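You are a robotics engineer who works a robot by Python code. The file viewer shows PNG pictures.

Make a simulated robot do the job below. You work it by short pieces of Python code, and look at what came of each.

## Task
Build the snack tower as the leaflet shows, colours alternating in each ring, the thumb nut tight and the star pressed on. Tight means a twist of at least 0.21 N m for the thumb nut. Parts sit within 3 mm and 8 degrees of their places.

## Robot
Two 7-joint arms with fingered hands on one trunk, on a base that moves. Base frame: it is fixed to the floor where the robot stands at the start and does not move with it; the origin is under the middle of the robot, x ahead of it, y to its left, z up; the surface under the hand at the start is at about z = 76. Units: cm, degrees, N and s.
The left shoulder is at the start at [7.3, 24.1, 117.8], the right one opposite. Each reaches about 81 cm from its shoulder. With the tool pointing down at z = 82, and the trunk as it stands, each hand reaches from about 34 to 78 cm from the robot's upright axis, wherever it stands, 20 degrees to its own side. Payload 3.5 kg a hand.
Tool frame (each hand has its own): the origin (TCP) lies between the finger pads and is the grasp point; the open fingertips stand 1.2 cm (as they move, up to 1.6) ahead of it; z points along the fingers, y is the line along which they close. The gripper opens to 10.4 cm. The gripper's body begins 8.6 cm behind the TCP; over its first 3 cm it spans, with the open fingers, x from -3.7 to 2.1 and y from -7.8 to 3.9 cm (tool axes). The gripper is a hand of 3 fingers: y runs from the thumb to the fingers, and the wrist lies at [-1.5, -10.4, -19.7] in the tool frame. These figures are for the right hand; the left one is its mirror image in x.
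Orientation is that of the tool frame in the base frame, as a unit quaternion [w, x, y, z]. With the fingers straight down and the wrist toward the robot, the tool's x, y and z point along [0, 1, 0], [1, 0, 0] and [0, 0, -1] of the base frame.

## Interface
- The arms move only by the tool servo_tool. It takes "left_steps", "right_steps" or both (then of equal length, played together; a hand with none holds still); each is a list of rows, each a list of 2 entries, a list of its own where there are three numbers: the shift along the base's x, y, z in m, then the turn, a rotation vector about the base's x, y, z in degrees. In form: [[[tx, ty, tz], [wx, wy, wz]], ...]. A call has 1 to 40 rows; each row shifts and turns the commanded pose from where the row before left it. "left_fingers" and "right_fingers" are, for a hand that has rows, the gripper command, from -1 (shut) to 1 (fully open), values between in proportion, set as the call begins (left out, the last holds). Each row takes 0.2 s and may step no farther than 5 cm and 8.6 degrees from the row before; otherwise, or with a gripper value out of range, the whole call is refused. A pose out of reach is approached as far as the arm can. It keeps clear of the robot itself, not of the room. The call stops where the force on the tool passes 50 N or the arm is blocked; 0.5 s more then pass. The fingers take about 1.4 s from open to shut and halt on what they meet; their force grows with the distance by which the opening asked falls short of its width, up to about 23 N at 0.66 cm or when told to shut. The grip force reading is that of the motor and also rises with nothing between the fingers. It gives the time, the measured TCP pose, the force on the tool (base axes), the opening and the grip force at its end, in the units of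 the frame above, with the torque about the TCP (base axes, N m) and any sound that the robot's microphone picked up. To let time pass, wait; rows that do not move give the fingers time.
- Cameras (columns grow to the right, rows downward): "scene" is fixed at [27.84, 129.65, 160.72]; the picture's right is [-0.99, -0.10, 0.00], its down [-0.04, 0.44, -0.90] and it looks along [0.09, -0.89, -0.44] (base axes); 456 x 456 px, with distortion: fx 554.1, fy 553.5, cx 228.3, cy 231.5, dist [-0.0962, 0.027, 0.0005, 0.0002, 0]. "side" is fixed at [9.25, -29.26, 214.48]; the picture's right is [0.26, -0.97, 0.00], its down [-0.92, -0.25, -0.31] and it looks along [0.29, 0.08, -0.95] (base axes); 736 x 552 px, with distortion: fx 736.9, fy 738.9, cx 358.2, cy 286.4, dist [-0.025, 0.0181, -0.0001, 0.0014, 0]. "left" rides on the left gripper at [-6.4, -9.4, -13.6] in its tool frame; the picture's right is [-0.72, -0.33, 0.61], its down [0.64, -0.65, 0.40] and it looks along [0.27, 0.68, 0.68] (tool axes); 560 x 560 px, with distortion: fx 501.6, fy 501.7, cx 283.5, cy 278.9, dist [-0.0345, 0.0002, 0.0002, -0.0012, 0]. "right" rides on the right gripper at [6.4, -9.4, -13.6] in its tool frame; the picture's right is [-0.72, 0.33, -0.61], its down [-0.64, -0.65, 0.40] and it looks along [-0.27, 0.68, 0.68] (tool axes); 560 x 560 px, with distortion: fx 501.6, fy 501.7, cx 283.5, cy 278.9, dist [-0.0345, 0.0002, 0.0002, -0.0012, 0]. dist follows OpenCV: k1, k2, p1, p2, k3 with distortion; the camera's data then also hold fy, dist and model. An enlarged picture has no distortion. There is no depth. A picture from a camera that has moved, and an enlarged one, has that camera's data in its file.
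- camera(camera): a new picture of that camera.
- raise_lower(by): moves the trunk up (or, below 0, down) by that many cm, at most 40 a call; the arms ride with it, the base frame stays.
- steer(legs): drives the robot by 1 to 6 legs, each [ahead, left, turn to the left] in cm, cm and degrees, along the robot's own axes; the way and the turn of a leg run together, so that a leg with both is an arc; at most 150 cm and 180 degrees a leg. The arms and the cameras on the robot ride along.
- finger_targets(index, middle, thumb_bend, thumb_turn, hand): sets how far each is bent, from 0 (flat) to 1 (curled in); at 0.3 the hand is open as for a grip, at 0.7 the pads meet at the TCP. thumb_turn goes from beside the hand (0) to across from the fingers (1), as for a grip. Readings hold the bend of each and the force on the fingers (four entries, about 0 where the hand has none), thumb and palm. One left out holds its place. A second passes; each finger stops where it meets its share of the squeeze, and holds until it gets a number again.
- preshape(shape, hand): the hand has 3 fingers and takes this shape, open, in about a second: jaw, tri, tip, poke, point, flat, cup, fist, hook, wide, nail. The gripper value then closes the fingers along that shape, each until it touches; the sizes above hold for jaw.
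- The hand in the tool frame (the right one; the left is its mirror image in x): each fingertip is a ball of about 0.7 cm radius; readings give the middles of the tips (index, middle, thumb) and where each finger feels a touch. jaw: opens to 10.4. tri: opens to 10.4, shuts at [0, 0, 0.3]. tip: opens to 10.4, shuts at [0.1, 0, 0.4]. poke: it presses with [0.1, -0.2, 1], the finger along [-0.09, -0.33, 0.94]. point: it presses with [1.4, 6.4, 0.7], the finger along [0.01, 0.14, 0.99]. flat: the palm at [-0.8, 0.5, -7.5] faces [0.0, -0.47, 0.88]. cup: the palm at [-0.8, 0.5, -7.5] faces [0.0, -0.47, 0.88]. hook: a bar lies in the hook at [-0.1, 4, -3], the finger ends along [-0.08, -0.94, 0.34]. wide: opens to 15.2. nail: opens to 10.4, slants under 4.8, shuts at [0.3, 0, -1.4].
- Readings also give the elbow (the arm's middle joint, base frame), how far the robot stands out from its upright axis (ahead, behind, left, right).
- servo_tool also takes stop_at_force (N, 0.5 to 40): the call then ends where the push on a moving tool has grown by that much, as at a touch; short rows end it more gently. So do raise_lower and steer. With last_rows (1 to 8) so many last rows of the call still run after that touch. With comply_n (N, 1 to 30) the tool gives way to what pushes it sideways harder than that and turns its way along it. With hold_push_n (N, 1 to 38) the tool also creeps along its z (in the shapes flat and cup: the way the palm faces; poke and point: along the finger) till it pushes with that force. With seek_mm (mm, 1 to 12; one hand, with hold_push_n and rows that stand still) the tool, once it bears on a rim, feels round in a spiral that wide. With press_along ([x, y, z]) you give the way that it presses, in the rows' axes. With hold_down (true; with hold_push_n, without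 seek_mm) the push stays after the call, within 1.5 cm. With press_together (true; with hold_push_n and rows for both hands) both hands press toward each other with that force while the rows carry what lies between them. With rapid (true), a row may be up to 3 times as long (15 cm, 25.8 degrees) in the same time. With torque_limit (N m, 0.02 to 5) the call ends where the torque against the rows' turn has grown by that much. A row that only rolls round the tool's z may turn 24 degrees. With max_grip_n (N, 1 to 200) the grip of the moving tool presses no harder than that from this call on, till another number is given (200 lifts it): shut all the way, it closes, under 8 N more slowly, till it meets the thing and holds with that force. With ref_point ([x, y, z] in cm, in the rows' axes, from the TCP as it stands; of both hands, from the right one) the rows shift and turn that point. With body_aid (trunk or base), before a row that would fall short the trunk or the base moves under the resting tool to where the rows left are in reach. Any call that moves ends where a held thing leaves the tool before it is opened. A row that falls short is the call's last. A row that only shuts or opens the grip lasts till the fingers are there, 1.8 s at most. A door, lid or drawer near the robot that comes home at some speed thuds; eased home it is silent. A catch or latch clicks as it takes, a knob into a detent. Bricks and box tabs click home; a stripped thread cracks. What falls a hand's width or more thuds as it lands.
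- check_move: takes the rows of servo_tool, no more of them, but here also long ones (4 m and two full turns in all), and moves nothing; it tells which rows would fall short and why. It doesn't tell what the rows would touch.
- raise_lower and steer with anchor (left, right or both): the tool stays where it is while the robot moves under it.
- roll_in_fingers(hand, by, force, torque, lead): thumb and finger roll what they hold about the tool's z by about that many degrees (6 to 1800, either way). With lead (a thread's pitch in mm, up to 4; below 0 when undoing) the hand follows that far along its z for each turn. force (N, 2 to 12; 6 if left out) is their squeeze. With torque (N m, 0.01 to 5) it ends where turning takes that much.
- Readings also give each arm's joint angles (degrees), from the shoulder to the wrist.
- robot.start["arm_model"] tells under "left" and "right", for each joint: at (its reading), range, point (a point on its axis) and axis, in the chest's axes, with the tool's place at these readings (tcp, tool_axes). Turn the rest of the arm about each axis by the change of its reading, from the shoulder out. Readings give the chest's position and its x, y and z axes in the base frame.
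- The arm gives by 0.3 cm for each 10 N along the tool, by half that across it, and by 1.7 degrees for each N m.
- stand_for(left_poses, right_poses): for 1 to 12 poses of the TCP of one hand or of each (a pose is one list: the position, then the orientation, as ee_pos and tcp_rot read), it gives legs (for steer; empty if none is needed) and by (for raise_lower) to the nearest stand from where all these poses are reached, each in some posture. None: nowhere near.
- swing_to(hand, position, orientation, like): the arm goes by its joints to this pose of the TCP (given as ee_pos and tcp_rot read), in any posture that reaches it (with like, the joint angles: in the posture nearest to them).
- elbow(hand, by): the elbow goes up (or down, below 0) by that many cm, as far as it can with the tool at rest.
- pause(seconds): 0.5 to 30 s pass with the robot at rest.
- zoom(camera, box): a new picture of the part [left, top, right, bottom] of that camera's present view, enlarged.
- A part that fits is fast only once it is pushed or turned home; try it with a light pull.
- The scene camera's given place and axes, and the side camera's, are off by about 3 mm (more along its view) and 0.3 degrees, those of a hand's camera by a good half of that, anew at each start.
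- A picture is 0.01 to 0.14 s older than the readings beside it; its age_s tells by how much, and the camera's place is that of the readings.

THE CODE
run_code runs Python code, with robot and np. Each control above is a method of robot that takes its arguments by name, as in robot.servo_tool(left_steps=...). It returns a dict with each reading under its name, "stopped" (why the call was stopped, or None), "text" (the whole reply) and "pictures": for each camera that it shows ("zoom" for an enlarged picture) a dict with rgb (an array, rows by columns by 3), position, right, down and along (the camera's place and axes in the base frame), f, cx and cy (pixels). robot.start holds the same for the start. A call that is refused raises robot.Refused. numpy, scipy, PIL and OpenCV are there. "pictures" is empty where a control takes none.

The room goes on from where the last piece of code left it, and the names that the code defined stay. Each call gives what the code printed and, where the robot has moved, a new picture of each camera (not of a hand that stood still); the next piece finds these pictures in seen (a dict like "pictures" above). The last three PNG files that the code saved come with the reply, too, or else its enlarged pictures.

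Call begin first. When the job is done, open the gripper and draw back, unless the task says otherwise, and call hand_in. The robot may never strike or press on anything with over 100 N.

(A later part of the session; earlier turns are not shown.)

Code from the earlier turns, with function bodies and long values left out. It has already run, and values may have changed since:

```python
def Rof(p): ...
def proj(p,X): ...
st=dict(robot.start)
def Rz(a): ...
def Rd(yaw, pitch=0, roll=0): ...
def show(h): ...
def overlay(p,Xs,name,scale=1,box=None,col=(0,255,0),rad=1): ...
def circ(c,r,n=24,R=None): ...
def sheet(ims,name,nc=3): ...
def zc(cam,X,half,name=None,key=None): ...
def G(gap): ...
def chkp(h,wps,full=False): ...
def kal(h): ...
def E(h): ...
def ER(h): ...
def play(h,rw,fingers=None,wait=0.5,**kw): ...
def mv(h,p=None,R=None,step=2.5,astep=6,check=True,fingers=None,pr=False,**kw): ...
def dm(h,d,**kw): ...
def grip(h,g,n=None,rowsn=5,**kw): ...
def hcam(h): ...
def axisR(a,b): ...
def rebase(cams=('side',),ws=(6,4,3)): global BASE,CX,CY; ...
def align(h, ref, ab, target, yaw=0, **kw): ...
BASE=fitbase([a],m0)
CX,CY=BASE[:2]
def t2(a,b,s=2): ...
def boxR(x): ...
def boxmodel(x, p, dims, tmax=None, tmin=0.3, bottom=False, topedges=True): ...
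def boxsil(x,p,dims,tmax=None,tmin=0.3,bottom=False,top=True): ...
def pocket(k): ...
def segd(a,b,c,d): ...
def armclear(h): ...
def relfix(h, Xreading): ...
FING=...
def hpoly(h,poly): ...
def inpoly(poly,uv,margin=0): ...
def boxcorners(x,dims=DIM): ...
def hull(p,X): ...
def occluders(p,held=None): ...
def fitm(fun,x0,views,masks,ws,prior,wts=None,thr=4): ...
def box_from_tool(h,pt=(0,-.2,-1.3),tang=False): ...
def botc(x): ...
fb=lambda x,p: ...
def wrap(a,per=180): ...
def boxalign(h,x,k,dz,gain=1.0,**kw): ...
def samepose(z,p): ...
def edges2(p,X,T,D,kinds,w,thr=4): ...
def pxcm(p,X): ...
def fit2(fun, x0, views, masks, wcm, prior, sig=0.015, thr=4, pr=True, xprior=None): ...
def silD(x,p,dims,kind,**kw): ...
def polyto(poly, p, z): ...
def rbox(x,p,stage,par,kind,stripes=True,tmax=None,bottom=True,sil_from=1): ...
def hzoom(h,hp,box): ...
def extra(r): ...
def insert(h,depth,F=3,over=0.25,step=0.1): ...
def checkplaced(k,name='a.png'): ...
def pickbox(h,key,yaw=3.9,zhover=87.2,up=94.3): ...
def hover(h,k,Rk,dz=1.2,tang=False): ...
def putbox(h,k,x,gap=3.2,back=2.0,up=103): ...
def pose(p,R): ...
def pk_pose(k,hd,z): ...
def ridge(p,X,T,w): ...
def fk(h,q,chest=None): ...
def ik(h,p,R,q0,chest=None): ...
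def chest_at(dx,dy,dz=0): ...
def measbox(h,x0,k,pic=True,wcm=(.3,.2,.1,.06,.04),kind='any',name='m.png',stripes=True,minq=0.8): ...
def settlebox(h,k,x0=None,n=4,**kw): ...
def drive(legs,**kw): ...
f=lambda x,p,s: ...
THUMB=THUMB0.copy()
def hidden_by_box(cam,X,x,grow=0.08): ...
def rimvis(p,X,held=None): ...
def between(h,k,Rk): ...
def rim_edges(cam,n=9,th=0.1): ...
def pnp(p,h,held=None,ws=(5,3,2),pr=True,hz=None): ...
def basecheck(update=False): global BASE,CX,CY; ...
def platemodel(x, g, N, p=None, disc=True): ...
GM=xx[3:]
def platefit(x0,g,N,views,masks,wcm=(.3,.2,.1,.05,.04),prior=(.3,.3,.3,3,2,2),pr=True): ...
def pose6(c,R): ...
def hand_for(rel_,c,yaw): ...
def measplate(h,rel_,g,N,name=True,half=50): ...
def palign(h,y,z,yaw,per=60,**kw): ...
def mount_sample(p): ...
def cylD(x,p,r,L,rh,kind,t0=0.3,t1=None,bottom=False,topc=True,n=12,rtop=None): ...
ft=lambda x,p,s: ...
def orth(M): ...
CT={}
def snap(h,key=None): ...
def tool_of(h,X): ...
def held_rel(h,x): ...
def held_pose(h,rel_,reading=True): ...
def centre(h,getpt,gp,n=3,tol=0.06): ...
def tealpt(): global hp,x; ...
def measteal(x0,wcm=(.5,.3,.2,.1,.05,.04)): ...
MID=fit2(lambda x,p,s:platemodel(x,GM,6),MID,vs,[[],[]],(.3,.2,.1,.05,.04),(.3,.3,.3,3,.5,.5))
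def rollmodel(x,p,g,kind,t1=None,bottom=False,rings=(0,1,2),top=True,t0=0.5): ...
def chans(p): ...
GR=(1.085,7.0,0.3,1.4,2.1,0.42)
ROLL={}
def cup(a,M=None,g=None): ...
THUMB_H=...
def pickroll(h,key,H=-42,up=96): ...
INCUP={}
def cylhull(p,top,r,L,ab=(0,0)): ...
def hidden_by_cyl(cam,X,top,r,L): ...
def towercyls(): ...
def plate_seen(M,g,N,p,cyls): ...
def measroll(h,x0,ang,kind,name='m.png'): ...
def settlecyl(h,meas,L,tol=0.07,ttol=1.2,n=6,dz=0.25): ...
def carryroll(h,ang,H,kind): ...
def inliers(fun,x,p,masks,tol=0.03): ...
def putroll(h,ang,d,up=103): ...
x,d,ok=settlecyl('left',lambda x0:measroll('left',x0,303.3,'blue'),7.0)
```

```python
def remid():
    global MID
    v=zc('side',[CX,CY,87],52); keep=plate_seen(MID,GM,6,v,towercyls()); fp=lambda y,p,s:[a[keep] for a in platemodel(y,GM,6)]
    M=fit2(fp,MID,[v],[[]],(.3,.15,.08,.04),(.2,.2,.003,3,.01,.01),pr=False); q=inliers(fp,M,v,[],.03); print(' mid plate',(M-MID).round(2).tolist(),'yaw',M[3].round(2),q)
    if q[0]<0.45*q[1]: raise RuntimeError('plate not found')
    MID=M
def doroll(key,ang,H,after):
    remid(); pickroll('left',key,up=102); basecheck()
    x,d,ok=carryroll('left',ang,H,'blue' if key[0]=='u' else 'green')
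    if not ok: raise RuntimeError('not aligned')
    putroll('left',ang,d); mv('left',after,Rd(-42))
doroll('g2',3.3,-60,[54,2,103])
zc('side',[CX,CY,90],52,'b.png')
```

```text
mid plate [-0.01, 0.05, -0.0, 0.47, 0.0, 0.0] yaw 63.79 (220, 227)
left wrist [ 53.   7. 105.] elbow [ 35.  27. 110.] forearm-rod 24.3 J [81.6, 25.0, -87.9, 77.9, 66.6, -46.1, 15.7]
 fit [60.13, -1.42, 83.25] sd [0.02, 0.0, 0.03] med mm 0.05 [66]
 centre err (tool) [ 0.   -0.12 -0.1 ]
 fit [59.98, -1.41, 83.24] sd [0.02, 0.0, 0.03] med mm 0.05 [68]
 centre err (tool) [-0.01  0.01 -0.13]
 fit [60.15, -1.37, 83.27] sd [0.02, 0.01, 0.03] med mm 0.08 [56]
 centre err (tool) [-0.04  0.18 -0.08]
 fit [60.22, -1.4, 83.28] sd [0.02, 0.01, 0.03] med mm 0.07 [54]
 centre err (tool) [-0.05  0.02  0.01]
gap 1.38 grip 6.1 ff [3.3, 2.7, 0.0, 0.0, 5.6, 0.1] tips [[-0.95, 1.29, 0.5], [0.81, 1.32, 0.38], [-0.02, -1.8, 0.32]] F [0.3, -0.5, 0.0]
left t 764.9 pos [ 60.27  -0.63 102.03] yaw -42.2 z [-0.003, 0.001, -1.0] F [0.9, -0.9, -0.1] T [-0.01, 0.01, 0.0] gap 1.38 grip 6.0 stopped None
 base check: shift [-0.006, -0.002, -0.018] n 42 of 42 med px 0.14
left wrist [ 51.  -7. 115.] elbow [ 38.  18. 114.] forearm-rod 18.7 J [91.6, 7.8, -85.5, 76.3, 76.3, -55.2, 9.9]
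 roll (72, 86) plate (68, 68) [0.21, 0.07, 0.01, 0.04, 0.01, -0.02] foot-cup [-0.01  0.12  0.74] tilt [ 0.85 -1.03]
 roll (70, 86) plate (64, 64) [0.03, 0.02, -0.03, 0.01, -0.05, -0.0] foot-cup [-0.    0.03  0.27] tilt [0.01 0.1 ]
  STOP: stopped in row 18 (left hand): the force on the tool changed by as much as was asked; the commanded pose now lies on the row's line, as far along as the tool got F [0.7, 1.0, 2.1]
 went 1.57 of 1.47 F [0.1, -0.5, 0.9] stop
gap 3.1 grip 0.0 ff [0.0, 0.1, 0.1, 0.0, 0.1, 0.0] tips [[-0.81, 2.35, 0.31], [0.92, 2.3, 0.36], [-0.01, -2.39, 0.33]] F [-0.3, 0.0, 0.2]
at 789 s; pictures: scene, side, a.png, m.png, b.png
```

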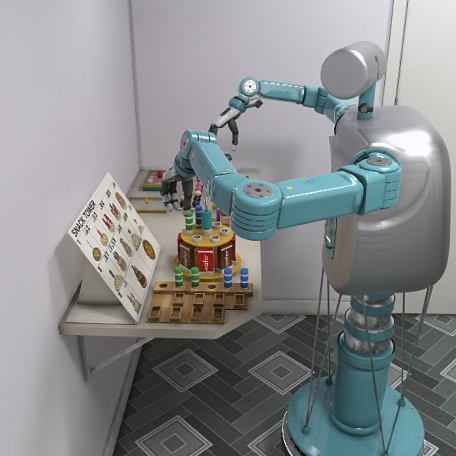

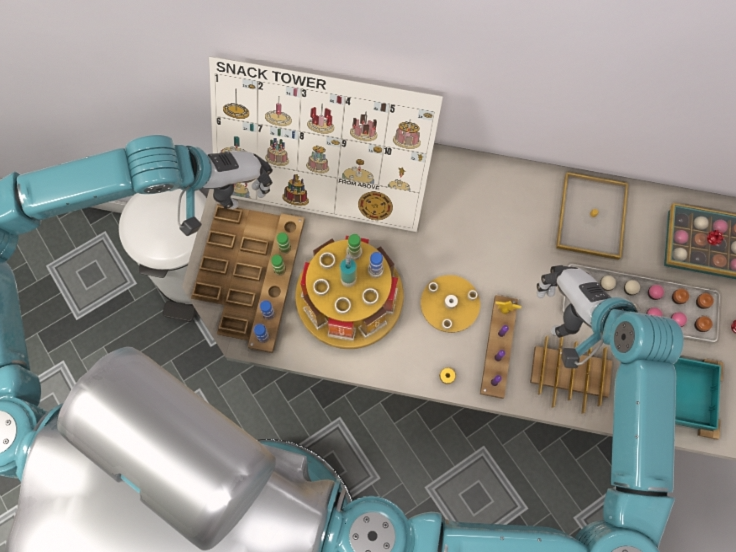

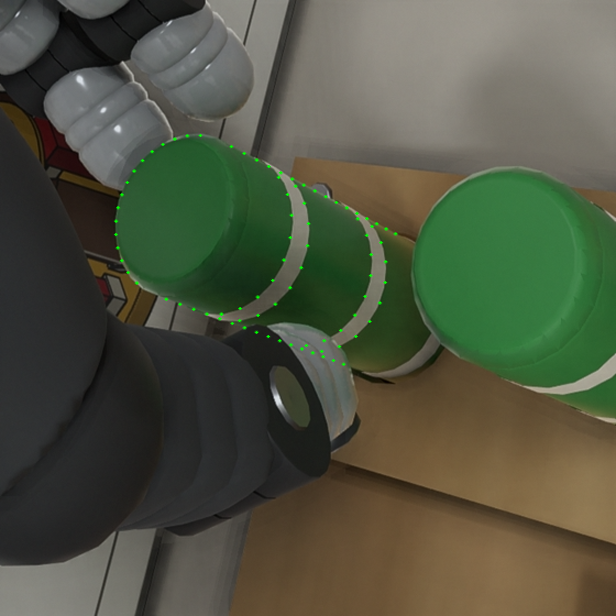

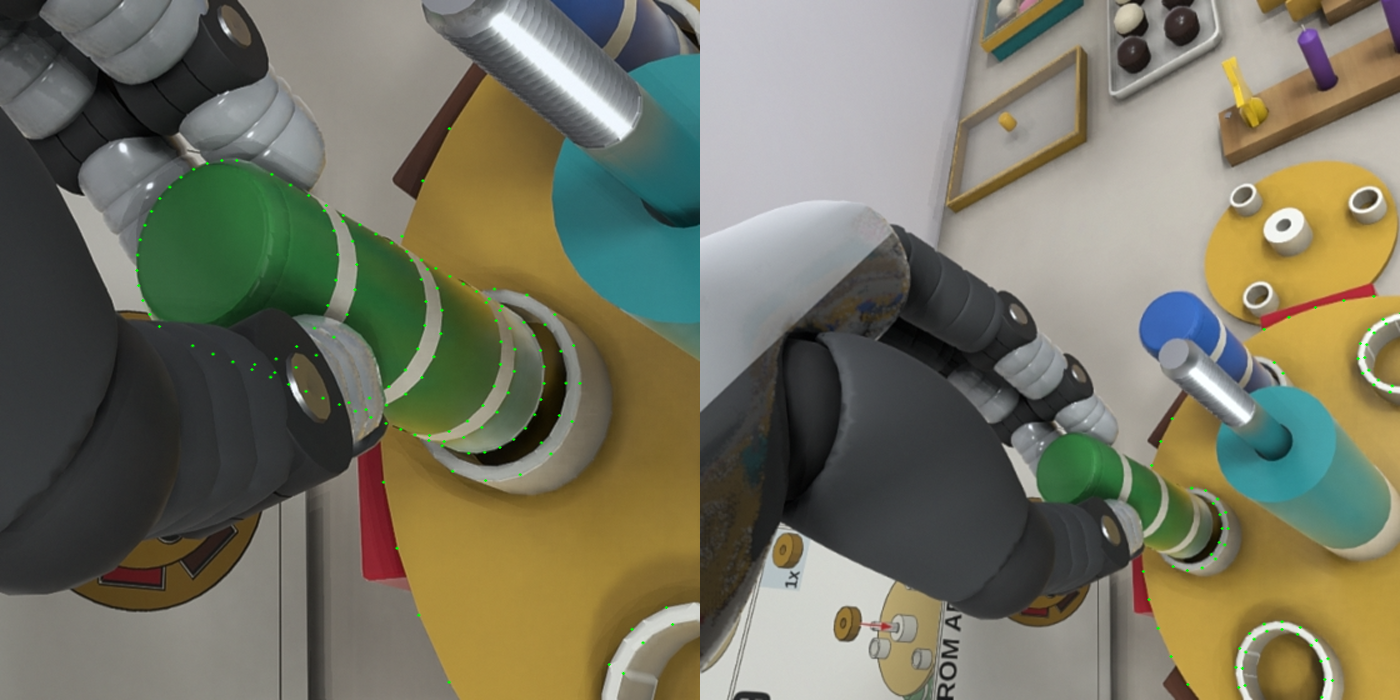

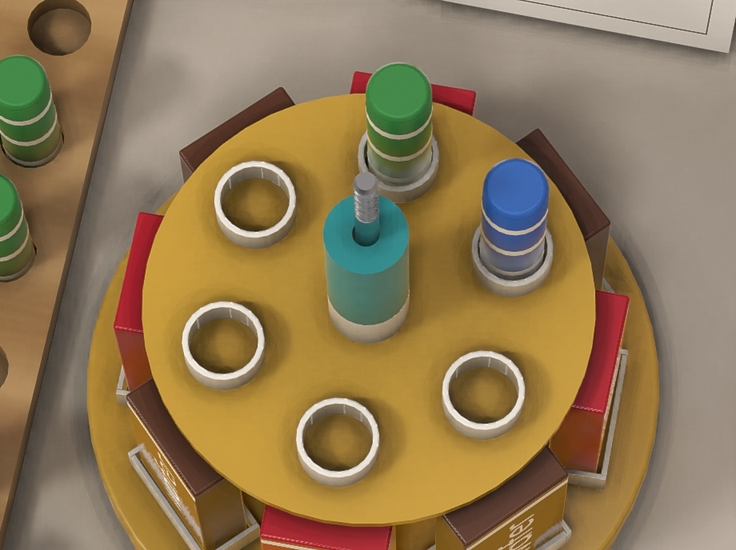

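```python
doroll('g1',243.3,-45,[51,3,103])
doroll('g0',123.3,10,[44,4,103])
zc('side',[CX,CY,90],52,'b.png')
```

```text
mid plate [-0.01, -0.01, -0.0, 0.16, 0.0, 0.0] yaw 63.95 (200, 210)
left wrist [ 49.   6. 105.] elbow [ 34.  30. 109.] forearm-rod 23.6 J [80.9, 30.1, -89.0, 92.5, 57.7, -49.1, 28.1]
 fit [55.42, -1.79, 83.22] sd [0.02, 0.0, 0.03] med mm 0.05 [68]
 centre err (tool) [ 0.05 -0.09 -0.15]
 fit [55.55, -1.78, 83.31] sd [0.02, 0.0, 0.03] med mm 0.05 [69]
 centre err (tool) [-0.   -0.05  0.  ]
 fit [55.56, -1.82, 83.27] sd [0.02, 0.01, 0.03] med mm 0.06 [56]
 centre err (tool) [-0.06  0.03  0.07]
gap 1.46 grip 6.6 ff [3.8, 1.8, 0.0, 0.1, 5.7, 0.0] tips [[-0.79, 1.18, 0.41], [0.8, 1.11, 0.33], [-0.12, -1.83, 0.3]] F [-0.6, -0.3, -0.6]
left t 806.0 pos [ 55.41  -0.91 102.09] yaw -42.1 z [-0.001, 0.002, -1.0] F [-0.5, 1.0, -0.1] T [0.0, -0.02, -0.01] gap 1.45 grip 5.7 stopped None
 base check: shift [-0.006, -0.002, -0.019] n 42 of 42 med px 0.13
left wrist [ 41. -13. 115.] elbow [ 38.  15. 116.] forearm-rod 18.4 J [94.8, 1.5, -91.1, 91.1, 58.1, -63.6, 51.8]
 roll (77, 86) plate (46, 47) [0.13, 0.16, -0.04, 0.0, 0.01, 0.04] foot-cup [-0.01 -0.07  0.93] tilt [-0.28 -1.94]
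 roll (73, 86) plate (46, 49) [0.15, 0.15, 0.13, -0.06, 0.02, 0.04] foot-cup [-0.22 -0.02  0.39] tilt [-0.22  1.73]
 roll (75, 86) plate (45, 47) [0.04, 0.05, -0.01, -0.04, -0.0, 0.03] foot-cup [0.04 0.2  0.3 ] tilt [ 1.99 -0.37]
 roll (71, 86) plate (41, 42) [0.03, 0.1, 0.04, -0.06, -0.02, 0.05] foot-cup [0.04 0.01 0.24] tilt [-0.56 -0.07]
  STOP: stopped in row 17 (left hand): the force on the tool changed by as much as was asked; the commanded pose now lies on the row's line, as far along as the tool got F [-0.1, -0.6, -0.2]
 went 1.42 of 1.44 F [0.1, 0.0, 0.5] stop
gap 3.15 grip 0.1 ff [0.0, 0.1, 0.0, 0.1, 0.0, 0.0] tips [[-0.9, 2.3, 0.36], [0.94, 2.23, 0.38], [0.04, -2.38, 0.26]] F [-0.5, 0.7, 0.2]
 mid plate [0.06, 0.03, 0.0, -0.58, 0.0, 0.0] yaw 63.36 (186, 197)
left wrist [ 44.   6. 105.] elbow [ 33.  31. 110.] forearm-rod 24.1 J [81.2, 34.1, -92.7, 104.8, 49.9, -51.0, 39.7]
 fit [51.04, -2.13, 83.21] sd [0.02, 0.0, 0.03] med mm 0.05 [66]
 centre err (tool) [ 0.09  0.14 -0.09]
 fit [50.87, -2.05, 83.28] sd [0.02, 0.0, 0.03] med mm 0.06 [70]
 centre err (tool) [-0.07 -0.01 -0.09]
 fit [50.97, -2.16, 83.26] sd [0.02, 0.01, 0.03] med mm 0.07 [57]
 centre err (tool) [-0.19  0.1  -0.06]
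 fit [50.92, -2.13, 83.18] sd [0.02, 0.01, 0.03] med mm 0.05 [54]
 centre err (tool) [-0.06 -0.06 -0.07]
gap 1.53 grip 4.1 ff [2.4, 1.8, 0.0, 0.0, 4.1, 0.1] tips [[-0.92, 1.17, 0.37], [0.88, 1.21, 0.41], [-0.01, -1.79, 0.35]] F [-0.8, 0.1, 0.2]
left t 850.9 pos [ 51.01  -1.17 102.09] yaw -42.1 z [0.003, -0.001, -1.0] F [0.2, -0.1, -0.1] T [-0.01, -0.04, -0.02] gap 1.52 grip 3.9 stopped None
 base check: shift [-0.006, -0.001, -0.022] n 42 of 42 med px 0.15
left wrist [ 36. -12. 115.] elbow [ 38.  15. 120.] forearm-rod 21.0 J [103.2, 2.4, -98.9, 102.1, 58.1, -93.5, 111.0]
 roll (74, 85) plate (102, 104) [0.11, -0.08, -0.01, 0.05, 0.08, 0.02] foot-cup [-0.19  0.21  1.05] tilt [0.42 1.29]
 roll (72, 85) plate (100, 107) [0.17, -0.06, 0.03, 0.09, 0.05, -0.03] foot-cup [-0.   -0.03  0.2 ] tilt [-0.14  0.22]
  STOP: stopped in row 16 (left hand): the force on the tool changed by as much as was asked; the commanded pose now lies on the row's line, as far along as the tool got F [-0.1, -0.3, 1.8]
 went 1.35 of 1.40 F [-0.3, 0.5, 1.6] stop
gap 3.02 grip 0.0 ff [0.0, 0.0, 0.0, 0.0, 0.1, 0.0] tips [[-0.83, 2.35, 0.38], [0.9, 2.24, 0.41], [-0.05, -2.39, 0.35]] F [0.5, 0.0, -0.7]
at 875 s; pictures: scene, left, side, a.png, m.png, b.png
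```

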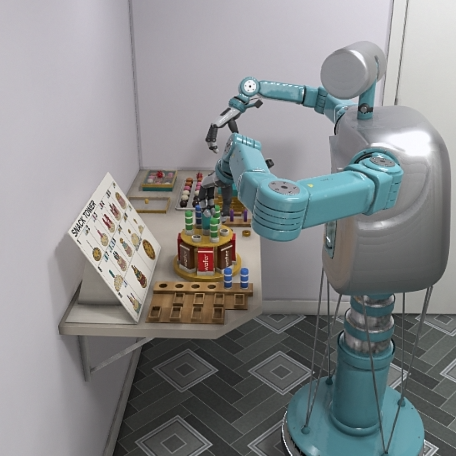

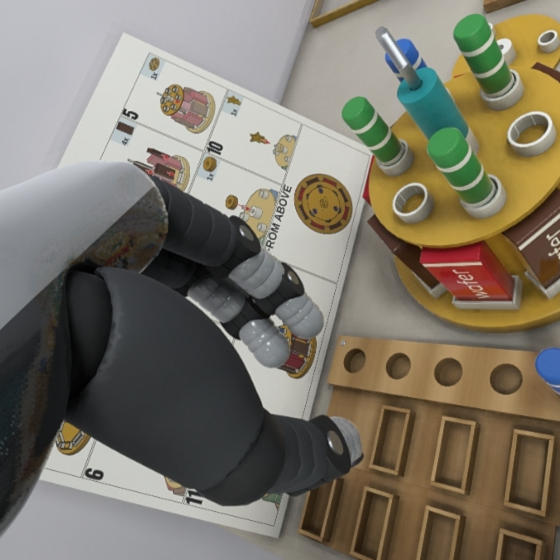

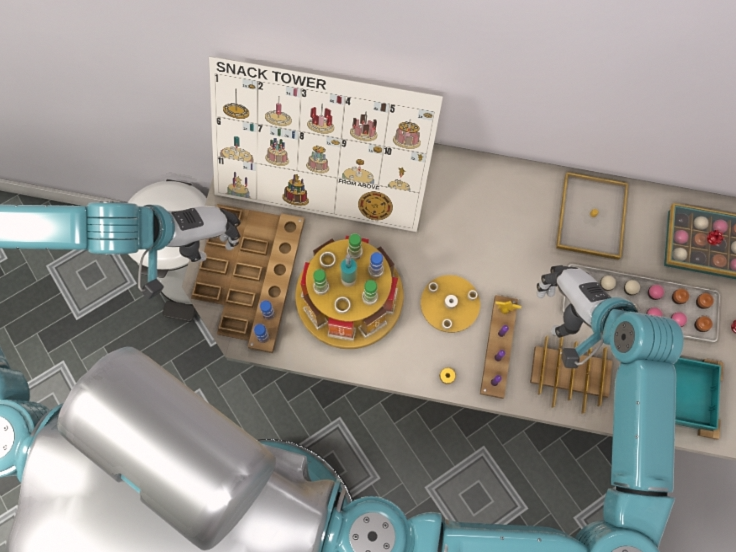

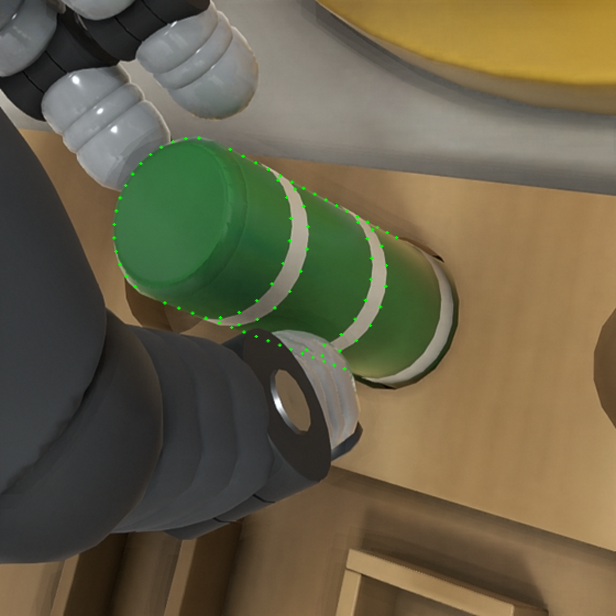

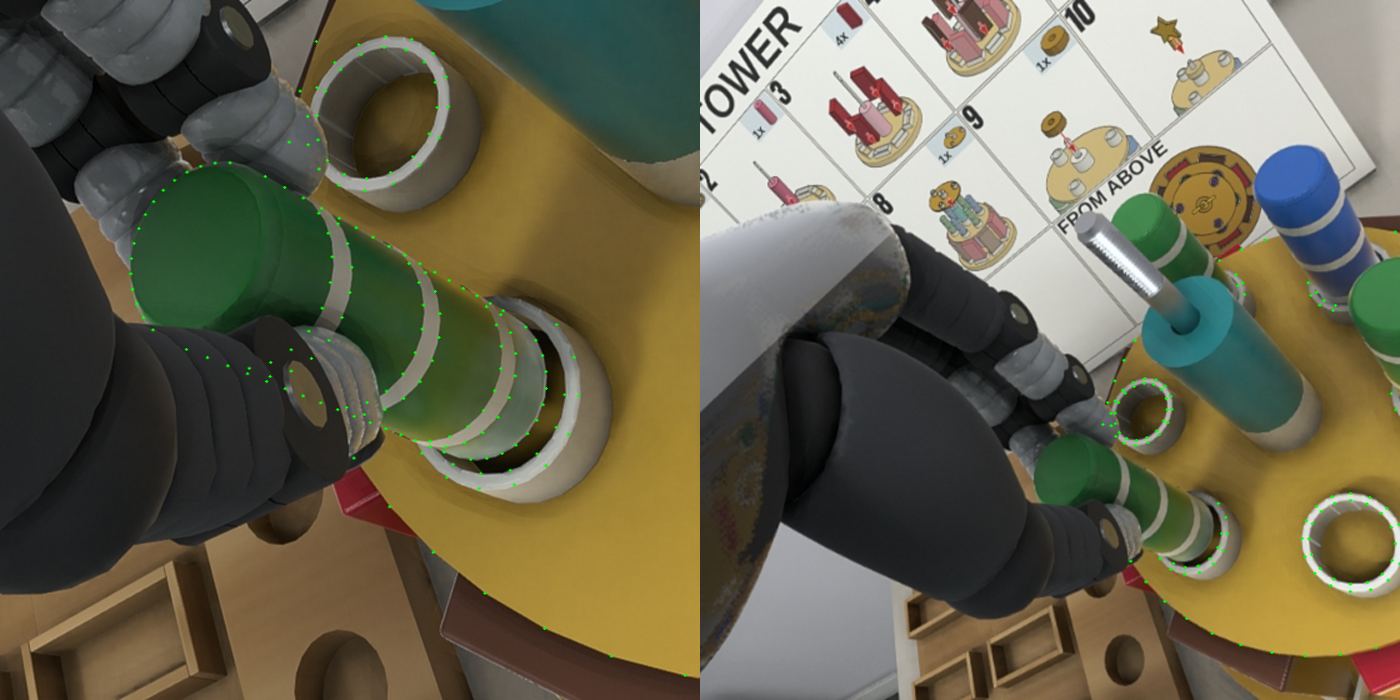

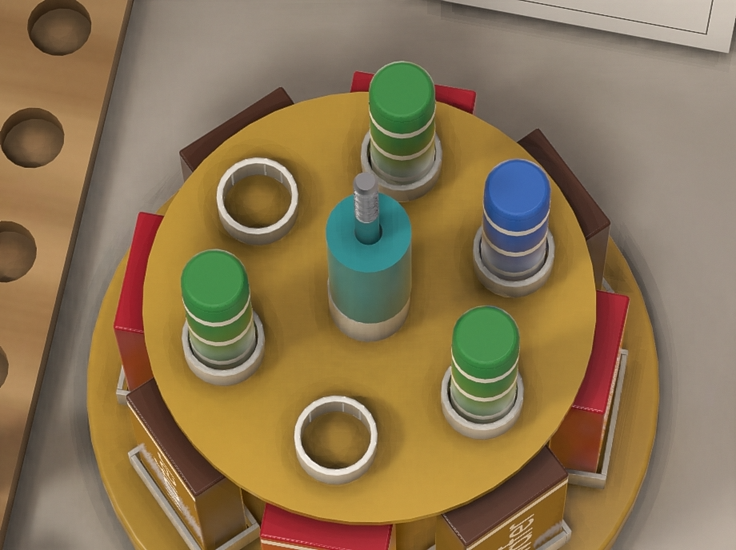

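```python
def measroll(h,x0,ang,kind,name='m.png'):
    hp=hcam(h); hz=hzoom(h,hp,[105,290,345,530]); ms=[polyto(hpoly(h,THUMB),hp,hz)]
    f=lambda x,p,s:rollmodel(x,p,GR,kind,bottom=True); best=None
    if x0 is None: x0=np.array([*(CT[h][0]+CT[h][1]@[0,-.15,-.9]),0,0])
    for c in INCUP.values():
        if np.linalg.norm((c-hp['position'])[:2])<np.linalg.norm((x0[:3]-hp['position'])[:2])-1.5: ms.append(cylhull(hz,c+[0,0,.05],1.2,5))
    for dx,dy in[(0,0),(.2,0),(-.2,0),(0,.2),(0,-.2)]:
        xs=np.array(x0,float); xs[:2]+=[dx,dy]
        x=fit2(f,xs,[hz],[ms],(.35,.2,.1,.06,.04),[.3,.3,.15,2.5,2.5],pr=False,xprior=x0); q=inliers(f,x,hz,ms)
        if best is None or q[0]>best[0][0]: best=(q,x)
        if q[0]>0.85*q[1]: break
    q,x=best
    keep=plate_seen(MID,GM,6,hp,towercyls()+[(x[:3]+[0,0,.1],1.25,7.15)])
    fp=lambda y,p,s:[a[keep] for a in platemodel(y,GM,6)]; hm=[hpoly(h,THUMB),hpoly(h,FING)]
    M=fit2(fp,MID,[hp],[hm],(.3,.15,.08,.05),(.15,.15,.15,1,.15,.15),pr=False); q2=inliers(fp,M,hp,hm,.04)
    bot=x[:3]-7*axisR(*x[3:5])[:,2]; d=bot-cup(ang,M)
    print(' roll',q,'plate',q2,(M-MID).round(2).tolist(),'foot-cup',d,'tilt',x[3:5])
    if name: sheet([overlay(hz,np.concatenate([f(x,hz,1)[0],fp(M,hz,0)[0]]),None,1.25,rad=.9),overlay(hp,fp(M,hp,0)[0],None,1.25,rad=.9)],name,2)
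    if q[0]<0.7*q[1] or q2[0]<0.6*q2[1]: raise RuntimeError('poor fit')
    return x,bot,d
doroll('u1',63.3,-17,[42,4,103])
zc('side',[CX,CY,90],52,'b.png')
```

```text
mid plate [0.0, -0.03, 0.0, -0.38, 0.0, -0.0] yaw 62.98 (174, 181)
left wrist [ 35.   6. 105.] elbow [ 33.  33. 111.] forearm-rod 27.2 J [84.9, 37.2, -101.9, 124.7, 37.1, -57.8, 60.6]
 fit [41.7, -2.73, 83.35] sd [0.02, 0.0, 0.03] med mm 0.04 [68]
 centre err (tool) [-0.12  0.04 -0.09]
 fit [41.76, -2.75, 83.32] sd [0.02, 0.0, 0.03] med mm 0.05 [70]
 centre err (tool) [-0.04 -0.02  0.04]
 fit [41.62, -2.81, 83.24] sd [0.02, 0.01, 0.03] med mm 0.06 [55]
 centre err (tool) [0.06 0.09 0.14]
 fit [41.74, -2.7, 83.23] sd [0.02, 0.01, 0.03] med mm 0.06 [56]
 centre err (tool) [ 0.    0.04 -0.04]
gap 1.37 grip 6.2 ff [3.1, 3.0, 0.0, 0.1, 5.7, 0.0] tips [[-0.84, 1.41, 0.4], [0.89, 1.49, 0.37], [-0.02, -1.61, 0.29]] F [0.5, -0.2, -1.4]
left t 892.0 pos [ 41.68  -1.85 102.02] yaw -41.9 z [-0.001, -0.003, -1.0] F [0.0, 0.1, 0.2] T [-0.02, 0.01, 0.0] gap 1.37 grip 6.3 stopped None
 base check: shift [-0.007, -0.001, -0.022] n 42 of 42 med px 0.15
left wrist [ 43.  -8. 115.] elbow [ 38.  20. 119.] forearm-rod 19.4 J [101.7, 10.8, -98.6, 97.3, 55.6, -70.7, 77.9]
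 roll (69, 82) plate (60, 62) [0.09, -0.02, -0.06, 0.05, 0.0, 0.02] foot-cup [0.11 0.02 1.03] tilt [1.11 0.84]
 roll (69, 82) plate (55, 57) [0.08, 0.04, -0.15, 0.02, 0.03, 0.01] foot-cup [-0.17 -0.13  0.25] tilt [-1.11  1.73]
 roll (66, 82) plate (54, 56) [0.16, 0.12, 0.02, -0.06, 0.04, 0.0] foot-cup [0.02 0.03 0.3 ] tilt [ 0.13 -0.13]
  STOP: stopped in row 18 (left hand): the force on the tool changed by as much as was asked; the commanded pose now lies on the row's line, as far along as the tool got F [-0.1, 0.8, 1.3]
 went 1.55 of 1.50 F [0.2, -0.4, 2.5] stop
gap 3.13 grip 0.1 ff [0.0, 0.1, 0.0, 0.1, 0.0, 0.1] tips [[-0.9, 2.35, 0.39], [0.88, 2.28, 0.44], [0.01, -2.35, 0.26]] F [-0.8, 0.6, 0.4]
at 918 s; pictures: scene, left, side, a.png, m.png, b.png
```

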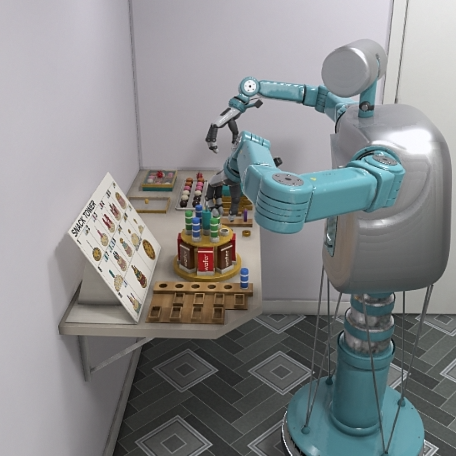

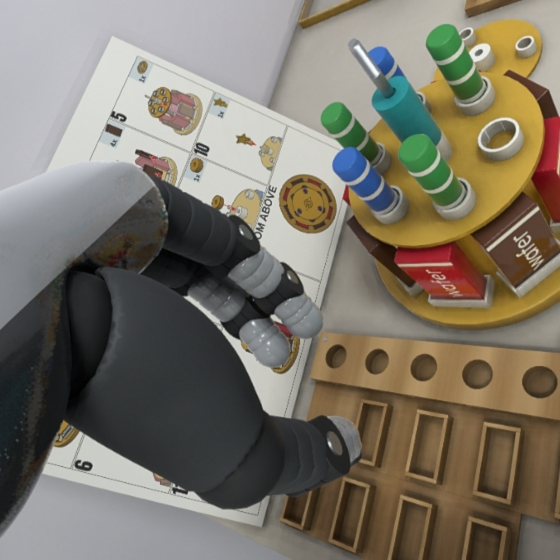

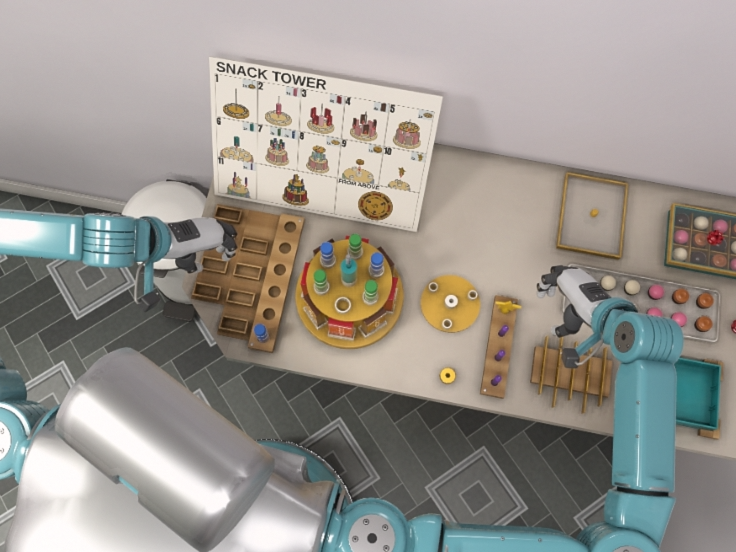

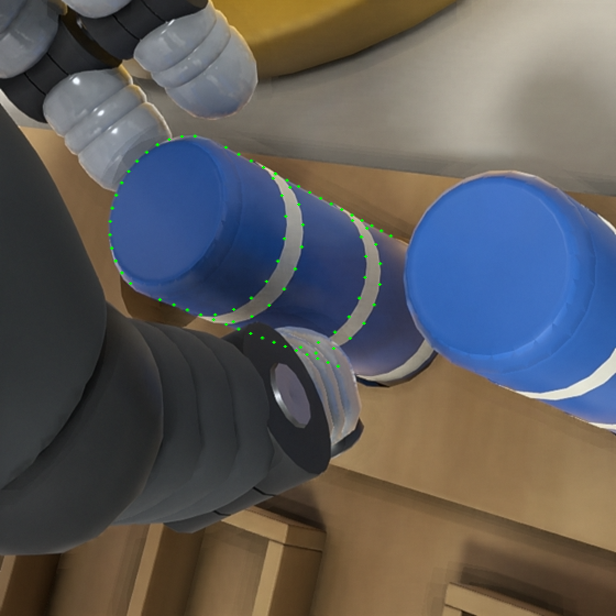

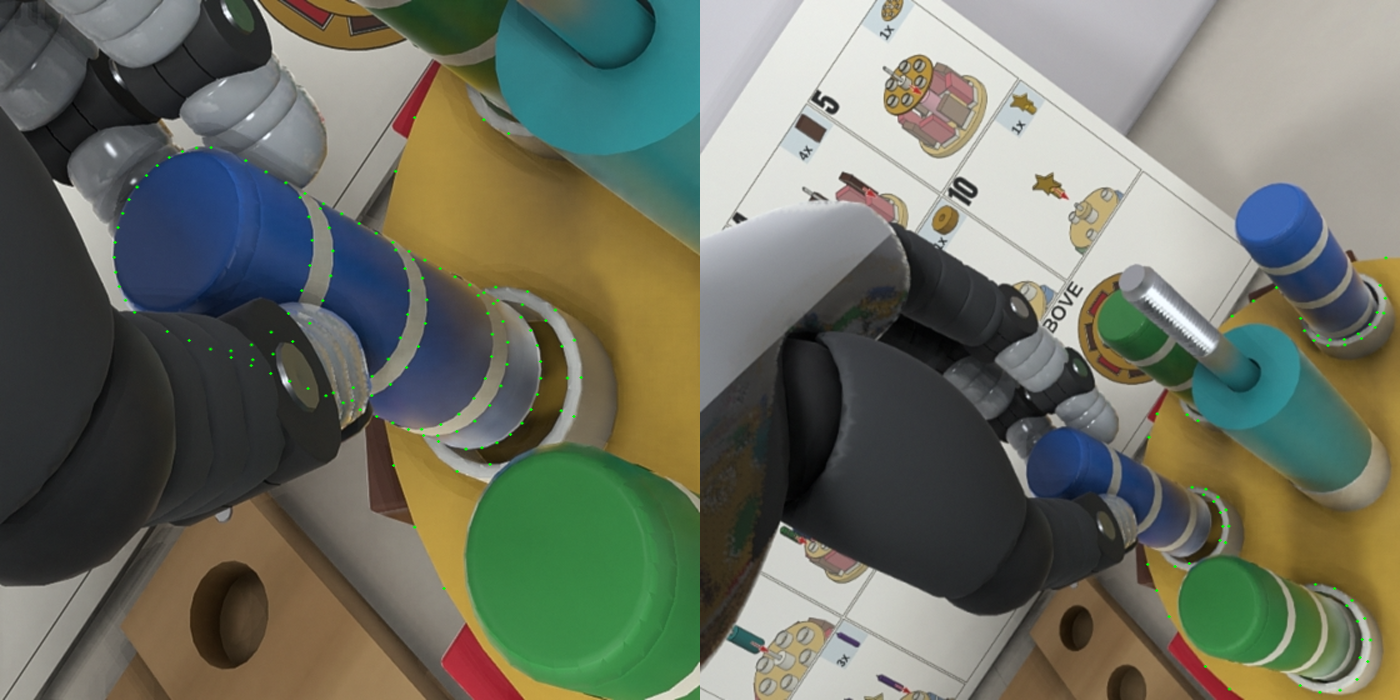

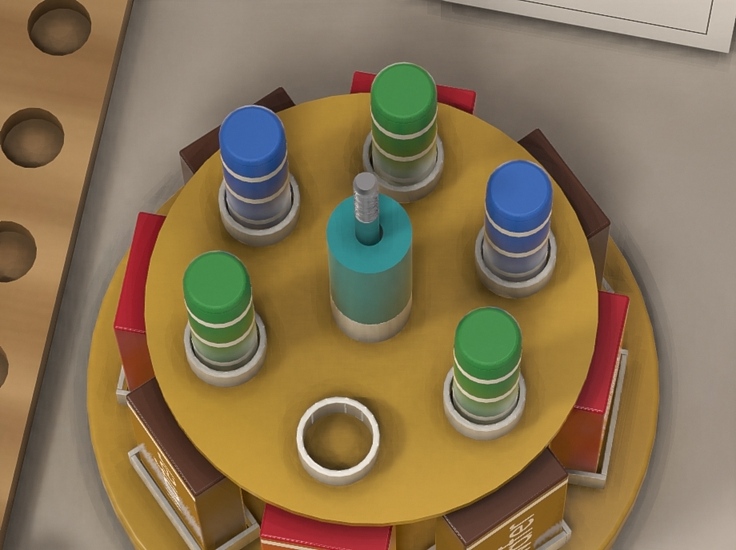

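```python
c=cup(183.3); print(chkp('left',[([37.2,-1,97],Rd(-42)),([37.2,-3.1,82.3],Rd(-42)),([37.2,-2,106.6],Rd(-70)),([c[0],c[1],106.6],Rd(-97)),([c[0],c[1],93],Rd(-97))]))
remid(); pickroll('left','u0',up=102); basecheck()
x,d,ok=carryroll('left',183.3,-97,'blue'); print(ok)
if ok:
    went=insert('left',d[2]+0.9,over=0); assert went>d[2]+0.7
    dy=(BASE[3]+60-MID[3]); s=np.radians(dy)*5.2+0.1*np.sign(dy); print('turn',dy,s)
    dm('left',Rz(183.3)@[0,s,0],step=0.08,stop_at_force=3)
    x,bot,d=measroll('left',None,183.3,'blue')
```

```text
(True, 'every row is in reach')
 mid plate [-0.02, -0.08, -0.0, 0.12, -0.0, 0.0] yaw 63.1 (156, 166)
left wrist [ 30.   5. 105.] elbow [ 33.  32. 112.] forearm-rod 29.4 J [85.2, 35.3, -107.0, 131.9, 30.2, -63.2, 70.3]
 fit [37.09, -2.97, 83.19] sd [0.02, 0.0, 0.03] med mm 0.06 [68]
 centre err (tool) [ 0.02 -0.19 -0.32]
 fit [37.18, -3.11, 83.3] sd [0.02, 0.0, 0.03] med mm 0.05 [69]
 centre err (tool) [-0.03  0.06  0.03]
 fit [37.16, -3.0, 83.3] sd [0.02, 0.01, 0.03] med mm 0.07 [57]
 centre err (tool) [-0.02  0.28  0.08]
 fit [37.22, -3.01, 83.2] sd [0.02, 0.01, 0.03] med mm 0.06 [55]
 centre err (tool) [-0.04 -0.01 -0.02]
gap 1.49 grip 5.8 ff [2.6, 3.1, 0.0, 0.1, 5.2, 0.0] tips [[-0.92, 1.41, 0.4], [0.88, 1.46, 0.41], [0.01, -1.74, 0.33]] F [-0.1, 0.5, -0.2]
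left t 935.0 pos [ 37.22  -2.31 101.95] yaw -41.7 z [-0.003, 0.003, -1.0] F [-0.4, 0.9, -0.3] T [0.01, -0.01, 0.03] gap 1.7 grip 5.7 stopped None
 base check: shift [-0.006, -0.002, -0.025] n 42 of 42 med px 0.15
left wrist [ 47.  -7. 115.] elbow [ 38.  19. 115.] forearm-rod 18.7 J [93.4, 10.3, -89.0, 86.8, 99.8, -55.7, -25.2]
 roll (82, 87) plate (43, 46) [0.13, 0.07, -0.1, -0.02, 0.01, -0.0] foot-cup [-0.21  0.14  1.22] tilt [ 1.19 -0.87]
 roll (75, 87) plate (28, 31) [0.02, 0.22, -0.16, -0.17, 0.06, -0.09] foot-cup [-0.06  0.09  0.25] tilt [0.38 0.11]
 roll (75, 86) plate (37, 41) [0.06, 0.02, -0.06, -0.13, 0.02, -0.0] foot-cup [ 0.04 -0.01  0.24] tilt [0.31 0.07]
True
 went 1.17 of 1.14 F [-0.3, -0.2, 0.1] no stop
turn 1.7249232825730019 0.2565490712510785
 roll (66, 89) plate (36, 41) [0.17, -0.05, -0.09, 2.23, 0.03, -0.02] foot-cup [-0.07  0.01 -0.91] tilt [0.75 0.98]
at 953 s; pictures: scene, left, side, a.png, m.png
```

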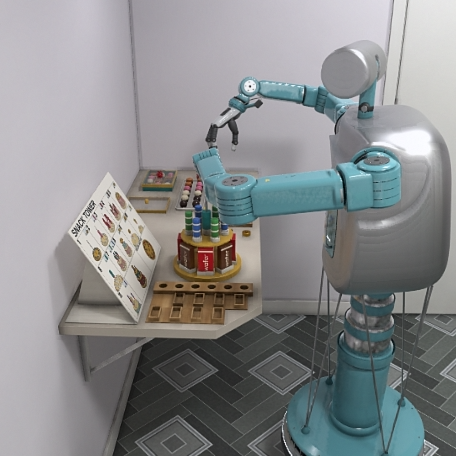

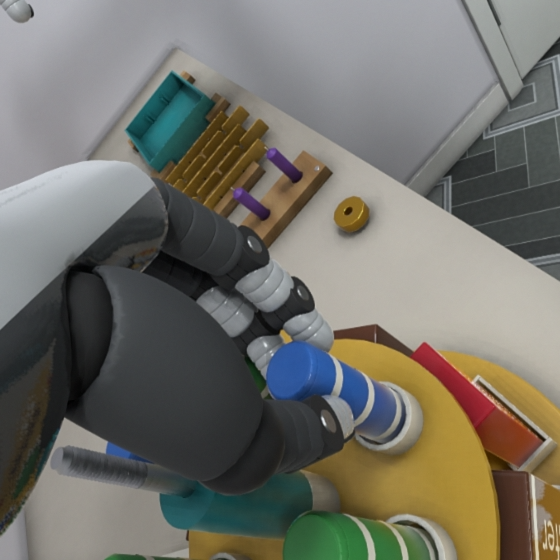

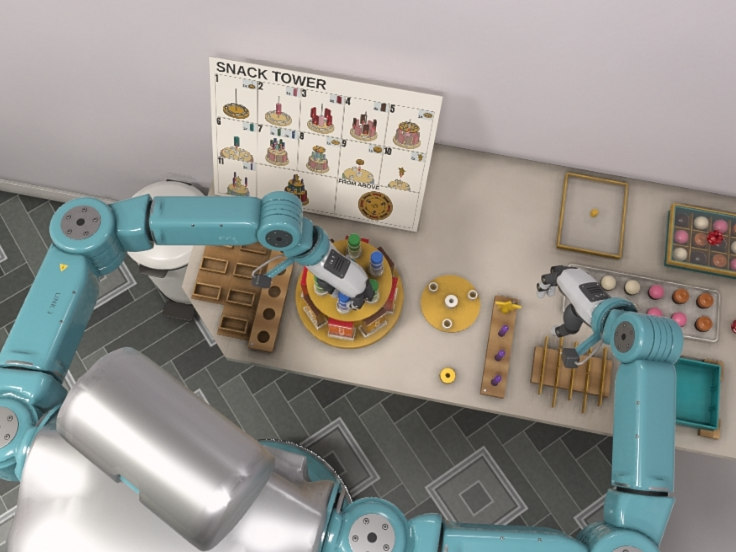

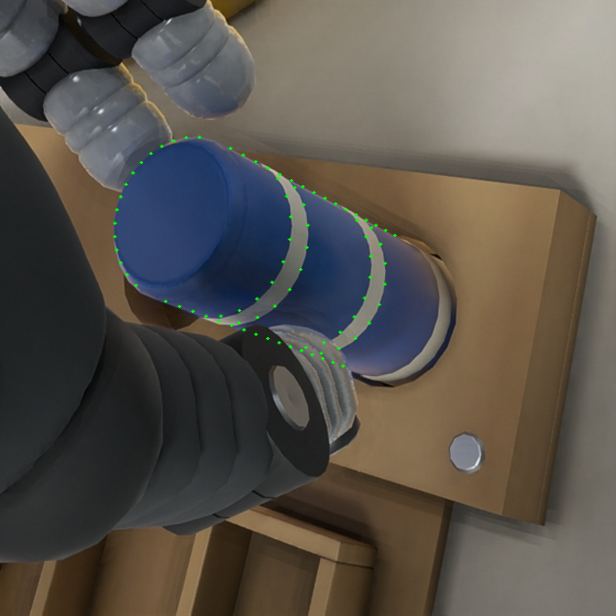

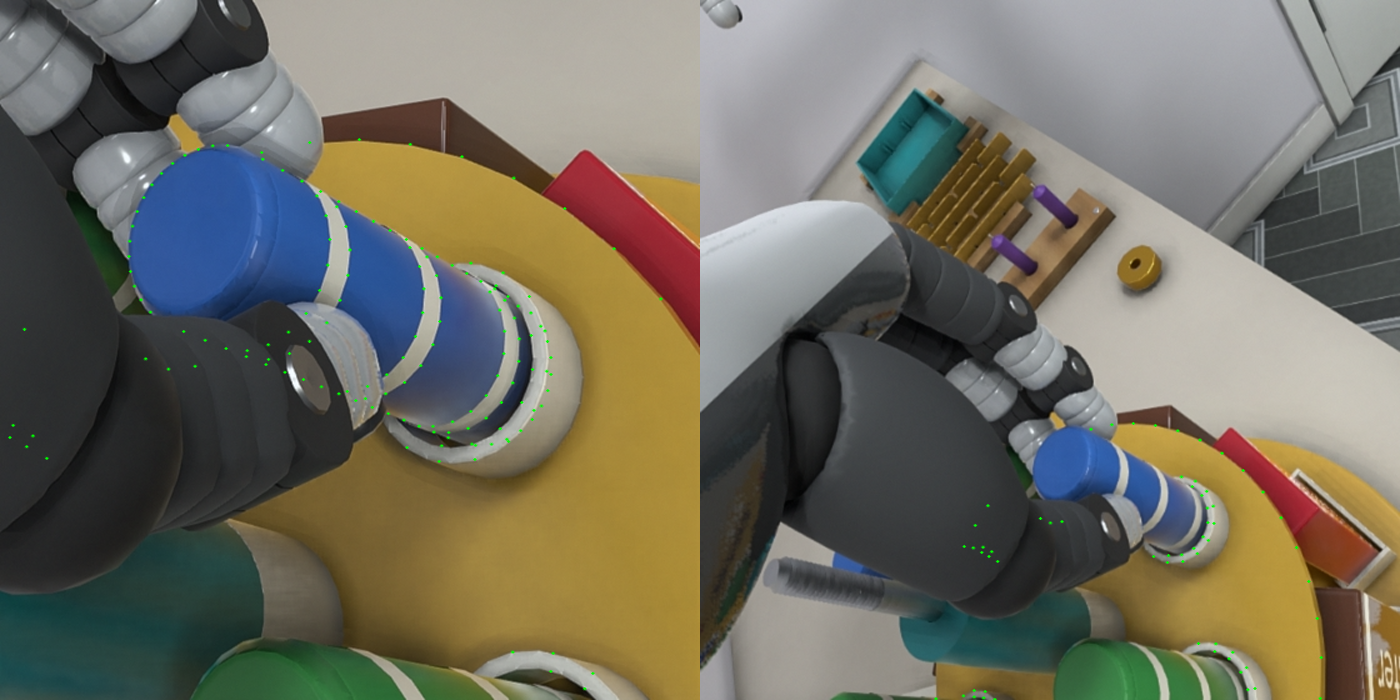

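```python
show('left')
putroll('left',183.3,d)
show('left')
v=zc('scene',[CX,CY,90],45,'a.png'); v=zc('side',[CX,CY,90],60,'b.png')
```

```text
left t 952.5 pos [ 44.59 -17.44  93.22] yaw -97.0 z [-0.015, -0.017, -1.0] F [0.5, 0.0, 0.4] T [0.01, 0.0, 0.0] gap 1.72 grip 6.1 stopped None
  STOP: stopped in row 5 (left hand): the force on the tool changed by as much as was asked; the commanded pose now lies on the row's line, as far along as the tool got F [0.2, 0.2, 1.3]
 went 0.26 of 0.29 F [-1.1, -0.6, 2.4] stop
gap 3.2 grip 0.0 ff [0.0, 0.0, 0.0, 0.1, 0.1, 0.0] tips [[-0.77, 2.33, 0.4], [0.83, 2.3, 0.39], [0.05, -2.36, 0.24]] F [-0.3, -0.7, 0.4]
left t 961.1 pos [ 44.76 -17.54 103.02] yaw -97.0 z [-0.015, -0.017, -1.0] F [0.3, 0.5, 0.9] T [-0.03, 0.02, -0.01] gap 3.2 grip 0.1 stopped None
at 961 s; pictures: scene, left, side, a.png, b.png
```

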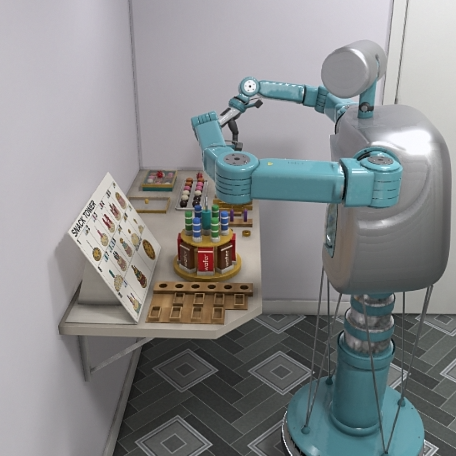

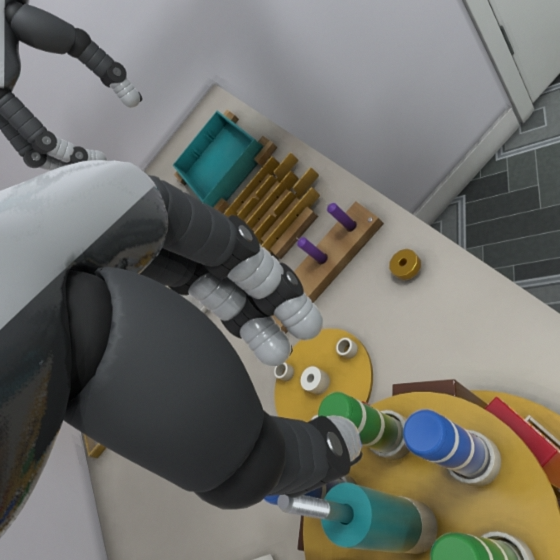

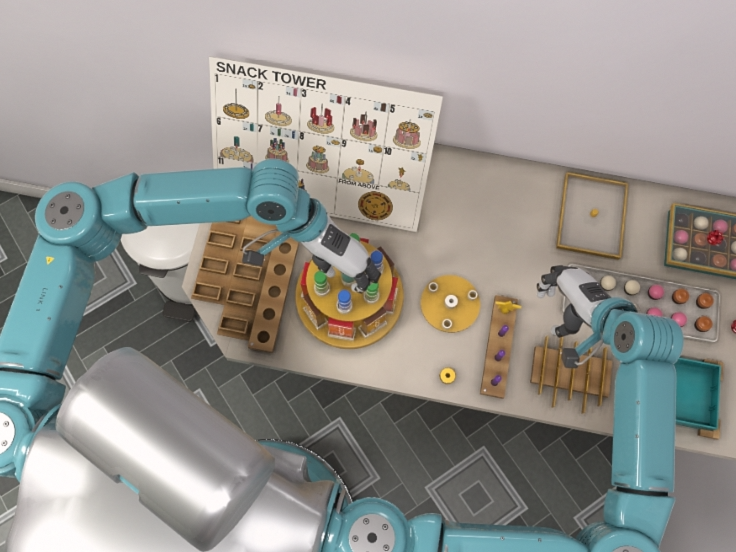

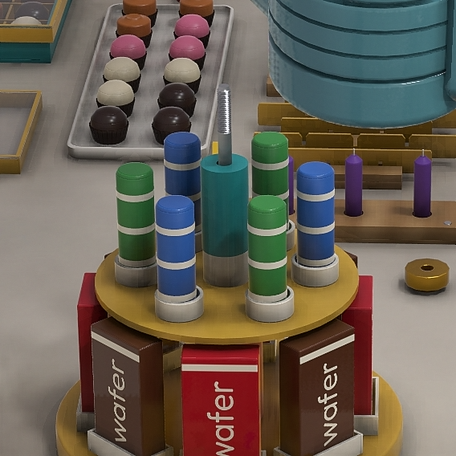

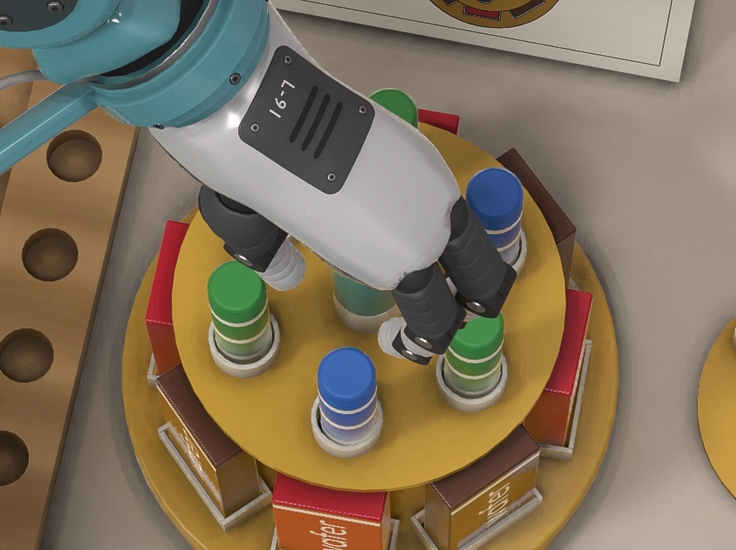

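```python
mv('left',[44,4,103],Rd(-42)); mv('left',[44,32,100],Rd(0,10)); mv('left',[42,41,85],Rd(10,25)); show('left')
MID[3]=65.2
remid(); basecheck()
for a in INCUP: 
    c=cup(a); INCUP[a]=np.array([c[0],c[1],93.9])
print(INCUP)
v=zc('side',[CX,CY,90],60,'b.png')
v=zc('side',[68,-12,82],70,'a.png')
```

```text
resync left [-0.05  0.38  0.  ] [-0.3   0.12 -0.2 ]
  resync left [-0.05 -0.44  0.2 ] [-0.09  0.02  0.07]
left t 970.6 pos [42.13 41.14 84.78] yaw 10.4 z [0.417, 0.077, -0.906] F [0.0, -0.3, -0.7] T [0.0, 0.04, -0.05] gap 3.21 grip 0.1 stopped None
 mid plate [0.03, 0.01, 0.0, 1.06, 0.0, -0.0] yaw 66.26 (138, 149)
 base check: shift [-0.006, -0.002, -0.021] n 42 of 42 med px 0.15
{303.3: array([ 52.65, -20.97,  93.9 ]), 3.3: array([ 54.75, -16.2 ,  93.9 ]), 243.3: array([ 47.48, -21.54,  93.9 ]), 123.3: array([ 46.49, -12.57,  93.9 ]), 63.3: array([ 51.67, -12.  ,  93.9 ]), 183.3: array([ 44.4 , -17.34,  93.9 ])}
at 971 s; pictures: scene, left, side, b.png, a.png
```

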